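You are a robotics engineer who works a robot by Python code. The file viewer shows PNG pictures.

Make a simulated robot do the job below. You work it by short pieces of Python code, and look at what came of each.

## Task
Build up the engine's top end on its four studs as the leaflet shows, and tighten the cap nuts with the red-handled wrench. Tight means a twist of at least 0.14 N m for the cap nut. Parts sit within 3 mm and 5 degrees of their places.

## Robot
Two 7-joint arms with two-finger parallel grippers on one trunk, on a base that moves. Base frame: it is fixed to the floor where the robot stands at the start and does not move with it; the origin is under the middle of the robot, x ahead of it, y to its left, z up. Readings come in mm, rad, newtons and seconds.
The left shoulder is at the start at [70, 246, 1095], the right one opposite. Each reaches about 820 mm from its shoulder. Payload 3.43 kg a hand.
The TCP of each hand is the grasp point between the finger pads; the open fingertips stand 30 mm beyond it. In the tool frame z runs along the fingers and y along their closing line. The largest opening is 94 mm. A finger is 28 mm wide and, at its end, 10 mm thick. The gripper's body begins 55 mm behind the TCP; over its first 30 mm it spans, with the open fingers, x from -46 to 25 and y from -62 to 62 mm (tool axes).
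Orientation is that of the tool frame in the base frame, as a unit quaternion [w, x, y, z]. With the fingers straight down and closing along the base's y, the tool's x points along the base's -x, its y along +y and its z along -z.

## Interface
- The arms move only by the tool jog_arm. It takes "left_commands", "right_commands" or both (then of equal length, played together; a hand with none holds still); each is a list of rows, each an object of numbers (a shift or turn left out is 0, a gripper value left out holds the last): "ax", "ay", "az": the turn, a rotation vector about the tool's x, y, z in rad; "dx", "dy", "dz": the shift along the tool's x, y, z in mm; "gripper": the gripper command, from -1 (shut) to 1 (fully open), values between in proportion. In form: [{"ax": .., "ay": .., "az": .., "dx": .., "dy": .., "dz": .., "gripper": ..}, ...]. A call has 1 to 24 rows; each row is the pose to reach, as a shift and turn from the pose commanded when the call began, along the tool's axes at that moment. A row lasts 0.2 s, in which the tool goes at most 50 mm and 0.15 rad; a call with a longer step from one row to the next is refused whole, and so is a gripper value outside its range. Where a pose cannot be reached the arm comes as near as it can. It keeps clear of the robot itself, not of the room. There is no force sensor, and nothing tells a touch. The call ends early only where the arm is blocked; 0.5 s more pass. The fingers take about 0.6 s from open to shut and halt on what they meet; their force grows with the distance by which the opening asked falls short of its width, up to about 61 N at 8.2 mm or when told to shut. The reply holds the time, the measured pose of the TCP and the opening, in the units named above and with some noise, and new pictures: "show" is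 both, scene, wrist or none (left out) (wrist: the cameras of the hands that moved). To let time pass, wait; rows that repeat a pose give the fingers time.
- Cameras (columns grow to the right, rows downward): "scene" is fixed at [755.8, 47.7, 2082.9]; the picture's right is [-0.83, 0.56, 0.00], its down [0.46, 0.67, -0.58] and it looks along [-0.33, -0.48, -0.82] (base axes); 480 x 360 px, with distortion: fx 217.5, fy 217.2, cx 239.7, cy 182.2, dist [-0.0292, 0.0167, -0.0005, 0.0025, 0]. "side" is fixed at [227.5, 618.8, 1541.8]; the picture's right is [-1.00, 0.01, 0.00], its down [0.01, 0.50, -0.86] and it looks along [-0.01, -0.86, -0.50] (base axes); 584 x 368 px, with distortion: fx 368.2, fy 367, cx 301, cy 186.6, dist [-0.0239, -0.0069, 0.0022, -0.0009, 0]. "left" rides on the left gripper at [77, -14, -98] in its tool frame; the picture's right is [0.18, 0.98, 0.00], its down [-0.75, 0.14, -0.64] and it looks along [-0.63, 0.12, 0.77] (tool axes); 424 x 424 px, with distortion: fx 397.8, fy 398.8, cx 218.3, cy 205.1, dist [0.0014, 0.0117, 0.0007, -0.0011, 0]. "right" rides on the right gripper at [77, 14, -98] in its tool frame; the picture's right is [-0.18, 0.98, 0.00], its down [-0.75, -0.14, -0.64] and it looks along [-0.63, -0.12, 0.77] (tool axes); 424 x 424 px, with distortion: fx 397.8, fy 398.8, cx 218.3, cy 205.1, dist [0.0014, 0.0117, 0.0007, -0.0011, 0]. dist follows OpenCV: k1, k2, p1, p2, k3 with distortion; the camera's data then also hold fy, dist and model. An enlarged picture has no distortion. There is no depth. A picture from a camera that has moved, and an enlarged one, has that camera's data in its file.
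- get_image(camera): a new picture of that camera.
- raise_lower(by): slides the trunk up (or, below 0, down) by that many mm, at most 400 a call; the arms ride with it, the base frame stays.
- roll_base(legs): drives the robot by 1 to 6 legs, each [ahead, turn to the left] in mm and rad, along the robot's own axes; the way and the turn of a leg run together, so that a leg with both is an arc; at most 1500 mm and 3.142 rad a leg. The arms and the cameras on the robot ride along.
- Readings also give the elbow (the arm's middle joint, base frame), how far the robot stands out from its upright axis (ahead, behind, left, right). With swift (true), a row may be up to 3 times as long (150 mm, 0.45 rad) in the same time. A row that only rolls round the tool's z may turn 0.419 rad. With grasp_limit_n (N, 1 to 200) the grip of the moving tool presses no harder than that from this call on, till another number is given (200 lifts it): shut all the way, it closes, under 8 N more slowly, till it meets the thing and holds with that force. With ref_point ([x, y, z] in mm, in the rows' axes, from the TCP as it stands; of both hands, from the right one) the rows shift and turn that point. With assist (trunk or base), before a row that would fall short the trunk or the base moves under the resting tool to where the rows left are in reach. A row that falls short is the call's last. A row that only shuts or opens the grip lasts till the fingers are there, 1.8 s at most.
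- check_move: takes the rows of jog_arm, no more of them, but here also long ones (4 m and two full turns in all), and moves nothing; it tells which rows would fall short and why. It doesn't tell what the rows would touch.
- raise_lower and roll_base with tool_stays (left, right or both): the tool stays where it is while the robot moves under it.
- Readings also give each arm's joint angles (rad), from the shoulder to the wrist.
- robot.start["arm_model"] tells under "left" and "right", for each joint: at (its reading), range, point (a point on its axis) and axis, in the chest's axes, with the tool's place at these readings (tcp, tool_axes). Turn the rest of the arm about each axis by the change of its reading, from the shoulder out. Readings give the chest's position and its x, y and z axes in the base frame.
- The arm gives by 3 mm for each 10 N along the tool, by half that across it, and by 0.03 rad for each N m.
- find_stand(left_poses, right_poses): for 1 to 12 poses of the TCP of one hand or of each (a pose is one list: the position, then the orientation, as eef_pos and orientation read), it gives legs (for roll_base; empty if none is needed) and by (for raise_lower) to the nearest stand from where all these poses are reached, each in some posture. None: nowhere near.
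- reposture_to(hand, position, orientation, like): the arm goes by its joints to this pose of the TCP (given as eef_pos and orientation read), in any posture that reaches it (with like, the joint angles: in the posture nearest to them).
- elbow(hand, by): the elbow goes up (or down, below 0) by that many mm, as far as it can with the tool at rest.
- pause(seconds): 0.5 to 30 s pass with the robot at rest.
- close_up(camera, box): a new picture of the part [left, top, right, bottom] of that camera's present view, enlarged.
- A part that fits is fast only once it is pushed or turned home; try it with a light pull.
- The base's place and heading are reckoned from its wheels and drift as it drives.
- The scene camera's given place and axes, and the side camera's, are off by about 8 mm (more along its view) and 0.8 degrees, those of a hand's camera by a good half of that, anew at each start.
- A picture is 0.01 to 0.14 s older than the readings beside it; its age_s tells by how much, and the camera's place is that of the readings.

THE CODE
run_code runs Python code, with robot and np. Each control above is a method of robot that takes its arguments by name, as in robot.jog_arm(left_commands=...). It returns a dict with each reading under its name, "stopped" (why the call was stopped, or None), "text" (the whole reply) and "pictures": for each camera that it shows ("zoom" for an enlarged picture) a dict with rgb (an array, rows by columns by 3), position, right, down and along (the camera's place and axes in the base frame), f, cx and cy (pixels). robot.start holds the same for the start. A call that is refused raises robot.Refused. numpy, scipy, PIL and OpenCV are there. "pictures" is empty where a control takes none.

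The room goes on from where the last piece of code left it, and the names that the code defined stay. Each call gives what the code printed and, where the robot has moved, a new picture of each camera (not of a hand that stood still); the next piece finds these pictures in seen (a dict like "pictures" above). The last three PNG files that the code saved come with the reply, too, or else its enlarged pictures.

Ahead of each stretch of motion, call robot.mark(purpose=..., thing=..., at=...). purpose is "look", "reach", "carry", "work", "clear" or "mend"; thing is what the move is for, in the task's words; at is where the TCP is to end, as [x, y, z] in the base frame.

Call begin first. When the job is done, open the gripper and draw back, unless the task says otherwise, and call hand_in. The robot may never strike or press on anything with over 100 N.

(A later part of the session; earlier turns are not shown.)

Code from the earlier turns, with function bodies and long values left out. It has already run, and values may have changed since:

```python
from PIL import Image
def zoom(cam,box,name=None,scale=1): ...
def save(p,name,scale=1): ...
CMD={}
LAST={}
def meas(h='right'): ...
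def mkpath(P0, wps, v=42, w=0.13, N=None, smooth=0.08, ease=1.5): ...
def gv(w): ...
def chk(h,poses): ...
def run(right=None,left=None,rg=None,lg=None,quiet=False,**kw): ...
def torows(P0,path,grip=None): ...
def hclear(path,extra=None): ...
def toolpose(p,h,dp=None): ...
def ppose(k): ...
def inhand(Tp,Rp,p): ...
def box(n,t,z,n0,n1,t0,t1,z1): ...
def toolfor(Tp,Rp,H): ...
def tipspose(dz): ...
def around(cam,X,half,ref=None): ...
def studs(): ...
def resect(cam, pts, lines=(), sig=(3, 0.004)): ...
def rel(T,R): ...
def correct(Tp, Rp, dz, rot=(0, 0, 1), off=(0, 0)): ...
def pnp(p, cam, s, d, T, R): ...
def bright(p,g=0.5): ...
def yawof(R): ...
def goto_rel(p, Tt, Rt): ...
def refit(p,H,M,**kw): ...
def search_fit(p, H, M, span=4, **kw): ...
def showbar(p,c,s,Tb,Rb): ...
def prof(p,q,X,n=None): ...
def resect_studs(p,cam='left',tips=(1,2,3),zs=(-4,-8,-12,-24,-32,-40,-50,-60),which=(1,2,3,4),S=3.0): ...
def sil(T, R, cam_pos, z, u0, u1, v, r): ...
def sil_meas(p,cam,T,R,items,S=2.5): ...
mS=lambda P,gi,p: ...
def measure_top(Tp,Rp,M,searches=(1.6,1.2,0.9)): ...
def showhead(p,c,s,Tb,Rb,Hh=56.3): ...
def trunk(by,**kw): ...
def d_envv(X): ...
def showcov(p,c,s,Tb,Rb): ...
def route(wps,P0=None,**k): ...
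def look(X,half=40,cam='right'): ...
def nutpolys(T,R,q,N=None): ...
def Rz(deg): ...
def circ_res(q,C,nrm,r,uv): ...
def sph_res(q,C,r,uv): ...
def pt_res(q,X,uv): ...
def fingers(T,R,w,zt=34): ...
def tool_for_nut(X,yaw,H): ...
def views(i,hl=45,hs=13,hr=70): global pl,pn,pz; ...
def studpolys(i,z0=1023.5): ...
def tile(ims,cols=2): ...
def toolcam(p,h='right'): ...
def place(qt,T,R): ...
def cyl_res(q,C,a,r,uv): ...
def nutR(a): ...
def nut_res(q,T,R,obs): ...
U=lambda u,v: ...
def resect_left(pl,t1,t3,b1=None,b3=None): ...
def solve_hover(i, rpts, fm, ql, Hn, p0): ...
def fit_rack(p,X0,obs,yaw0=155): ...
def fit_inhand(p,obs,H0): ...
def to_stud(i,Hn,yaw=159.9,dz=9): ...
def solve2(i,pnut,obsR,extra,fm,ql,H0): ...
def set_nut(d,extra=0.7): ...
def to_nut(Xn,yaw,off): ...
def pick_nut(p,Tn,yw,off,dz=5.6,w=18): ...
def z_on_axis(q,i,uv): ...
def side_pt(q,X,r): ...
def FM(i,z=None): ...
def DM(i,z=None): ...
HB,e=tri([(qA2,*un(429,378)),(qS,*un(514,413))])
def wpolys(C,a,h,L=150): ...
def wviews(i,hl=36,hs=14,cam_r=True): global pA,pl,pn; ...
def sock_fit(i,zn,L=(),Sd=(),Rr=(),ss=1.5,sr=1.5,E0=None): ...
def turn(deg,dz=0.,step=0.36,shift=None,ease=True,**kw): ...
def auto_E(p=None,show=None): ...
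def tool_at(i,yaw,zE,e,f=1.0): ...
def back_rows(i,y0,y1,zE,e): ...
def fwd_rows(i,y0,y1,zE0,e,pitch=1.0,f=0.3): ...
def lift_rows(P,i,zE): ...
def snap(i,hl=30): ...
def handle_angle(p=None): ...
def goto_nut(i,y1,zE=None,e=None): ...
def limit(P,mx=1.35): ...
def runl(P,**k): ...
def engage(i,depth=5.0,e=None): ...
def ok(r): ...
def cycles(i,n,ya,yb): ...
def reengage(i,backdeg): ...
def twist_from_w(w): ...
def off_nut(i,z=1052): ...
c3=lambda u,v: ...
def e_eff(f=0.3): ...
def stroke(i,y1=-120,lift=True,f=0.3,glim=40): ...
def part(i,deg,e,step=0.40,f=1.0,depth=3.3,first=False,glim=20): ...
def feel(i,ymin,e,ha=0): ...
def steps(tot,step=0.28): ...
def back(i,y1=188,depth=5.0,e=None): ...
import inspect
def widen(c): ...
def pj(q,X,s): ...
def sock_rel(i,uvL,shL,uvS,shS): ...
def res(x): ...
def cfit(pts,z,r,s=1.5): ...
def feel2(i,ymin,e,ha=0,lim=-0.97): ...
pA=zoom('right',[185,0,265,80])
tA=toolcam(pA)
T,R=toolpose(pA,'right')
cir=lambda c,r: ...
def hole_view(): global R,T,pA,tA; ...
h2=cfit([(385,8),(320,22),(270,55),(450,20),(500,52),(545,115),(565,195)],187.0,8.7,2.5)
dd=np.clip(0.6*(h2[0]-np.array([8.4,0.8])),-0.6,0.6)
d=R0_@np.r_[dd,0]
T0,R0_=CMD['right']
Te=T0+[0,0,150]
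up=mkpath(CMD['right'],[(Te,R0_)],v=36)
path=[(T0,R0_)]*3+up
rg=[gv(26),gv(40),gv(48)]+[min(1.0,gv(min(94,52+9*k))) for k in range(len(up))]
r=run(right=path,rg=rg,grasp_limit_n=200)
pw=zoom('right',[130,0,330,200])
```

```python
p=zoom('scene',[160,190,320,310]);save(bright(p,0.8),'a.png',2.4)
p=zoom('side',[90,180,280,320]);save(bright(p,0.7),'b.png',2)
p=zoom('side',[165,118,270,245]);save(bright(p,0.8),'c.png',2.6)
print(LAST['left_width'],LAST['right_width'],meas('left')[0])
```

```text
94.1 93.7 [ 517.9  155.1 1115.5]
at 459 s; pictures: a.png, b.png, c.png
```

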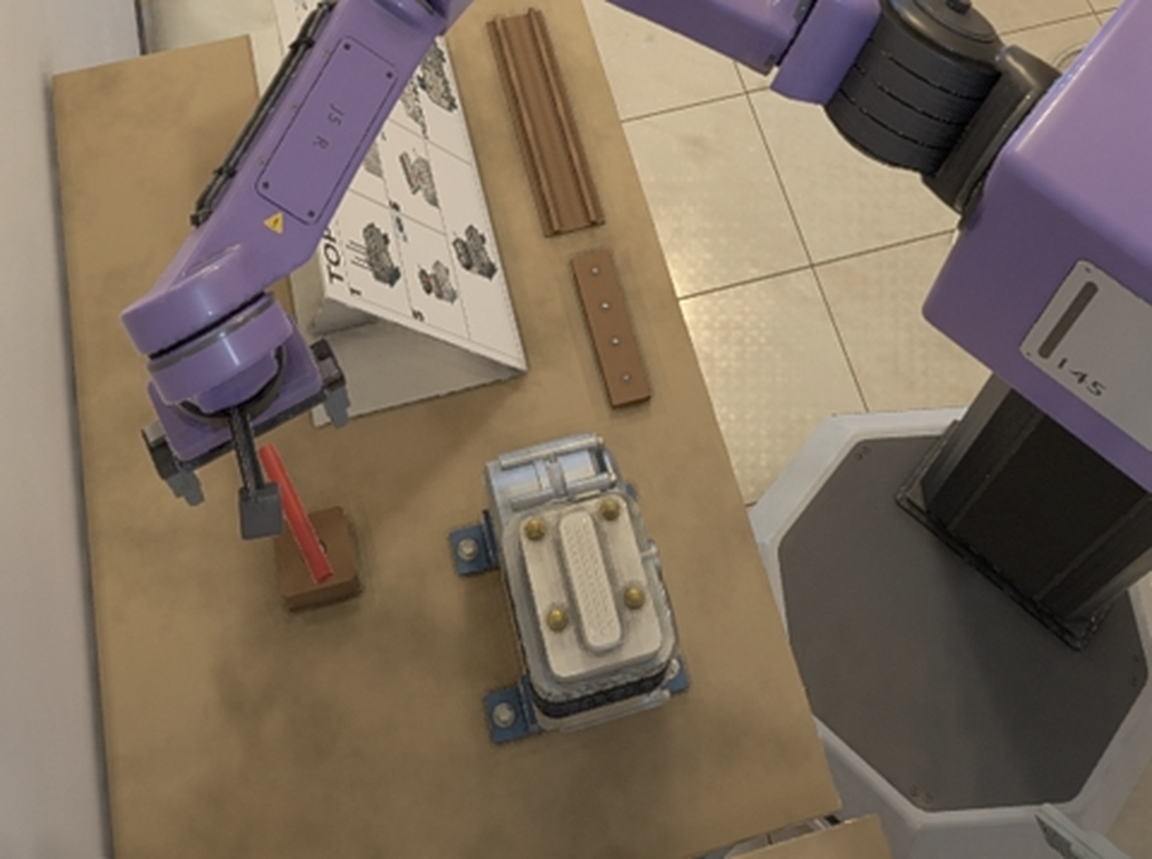

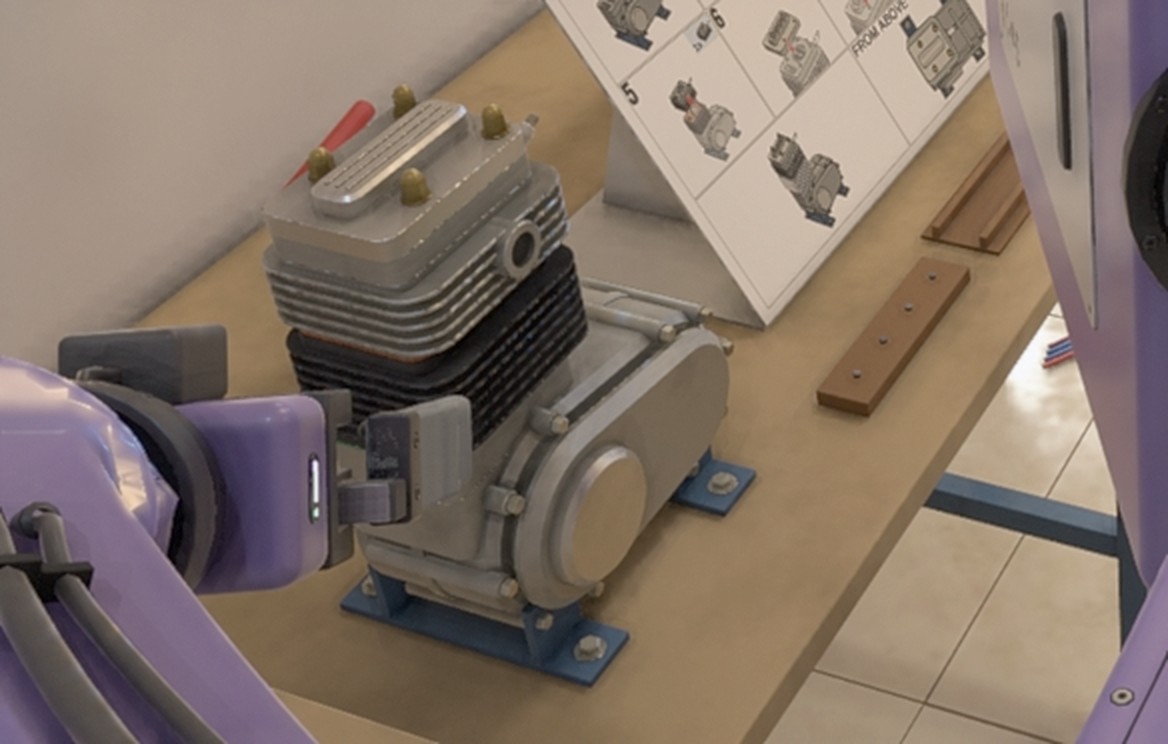

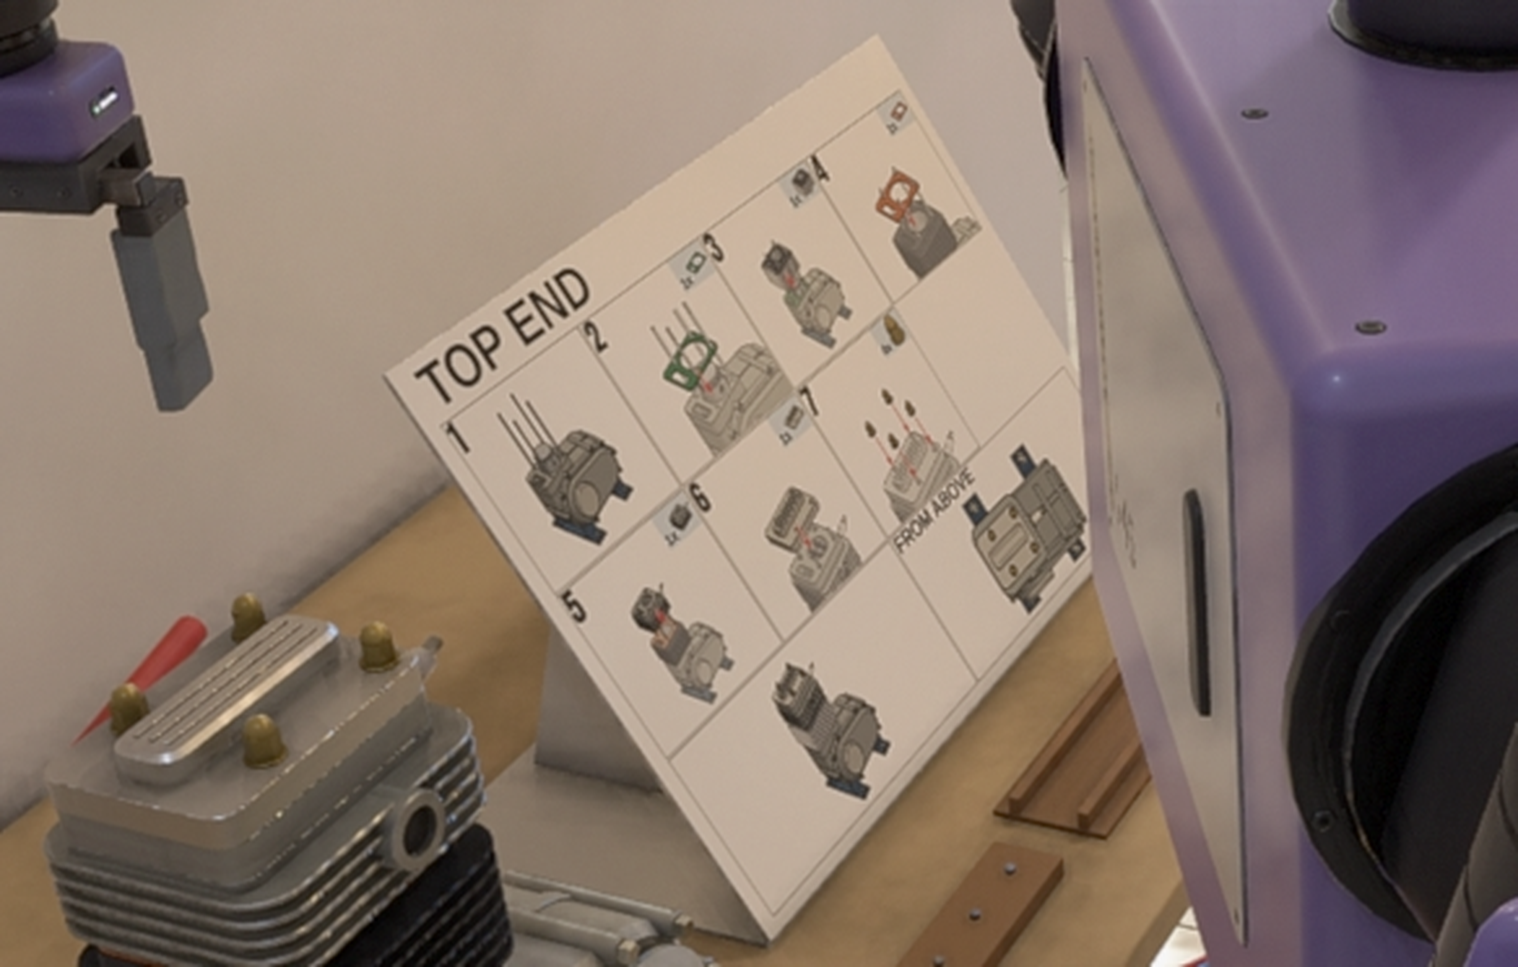

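Request:
hand_in()

```text
Handed in.
```

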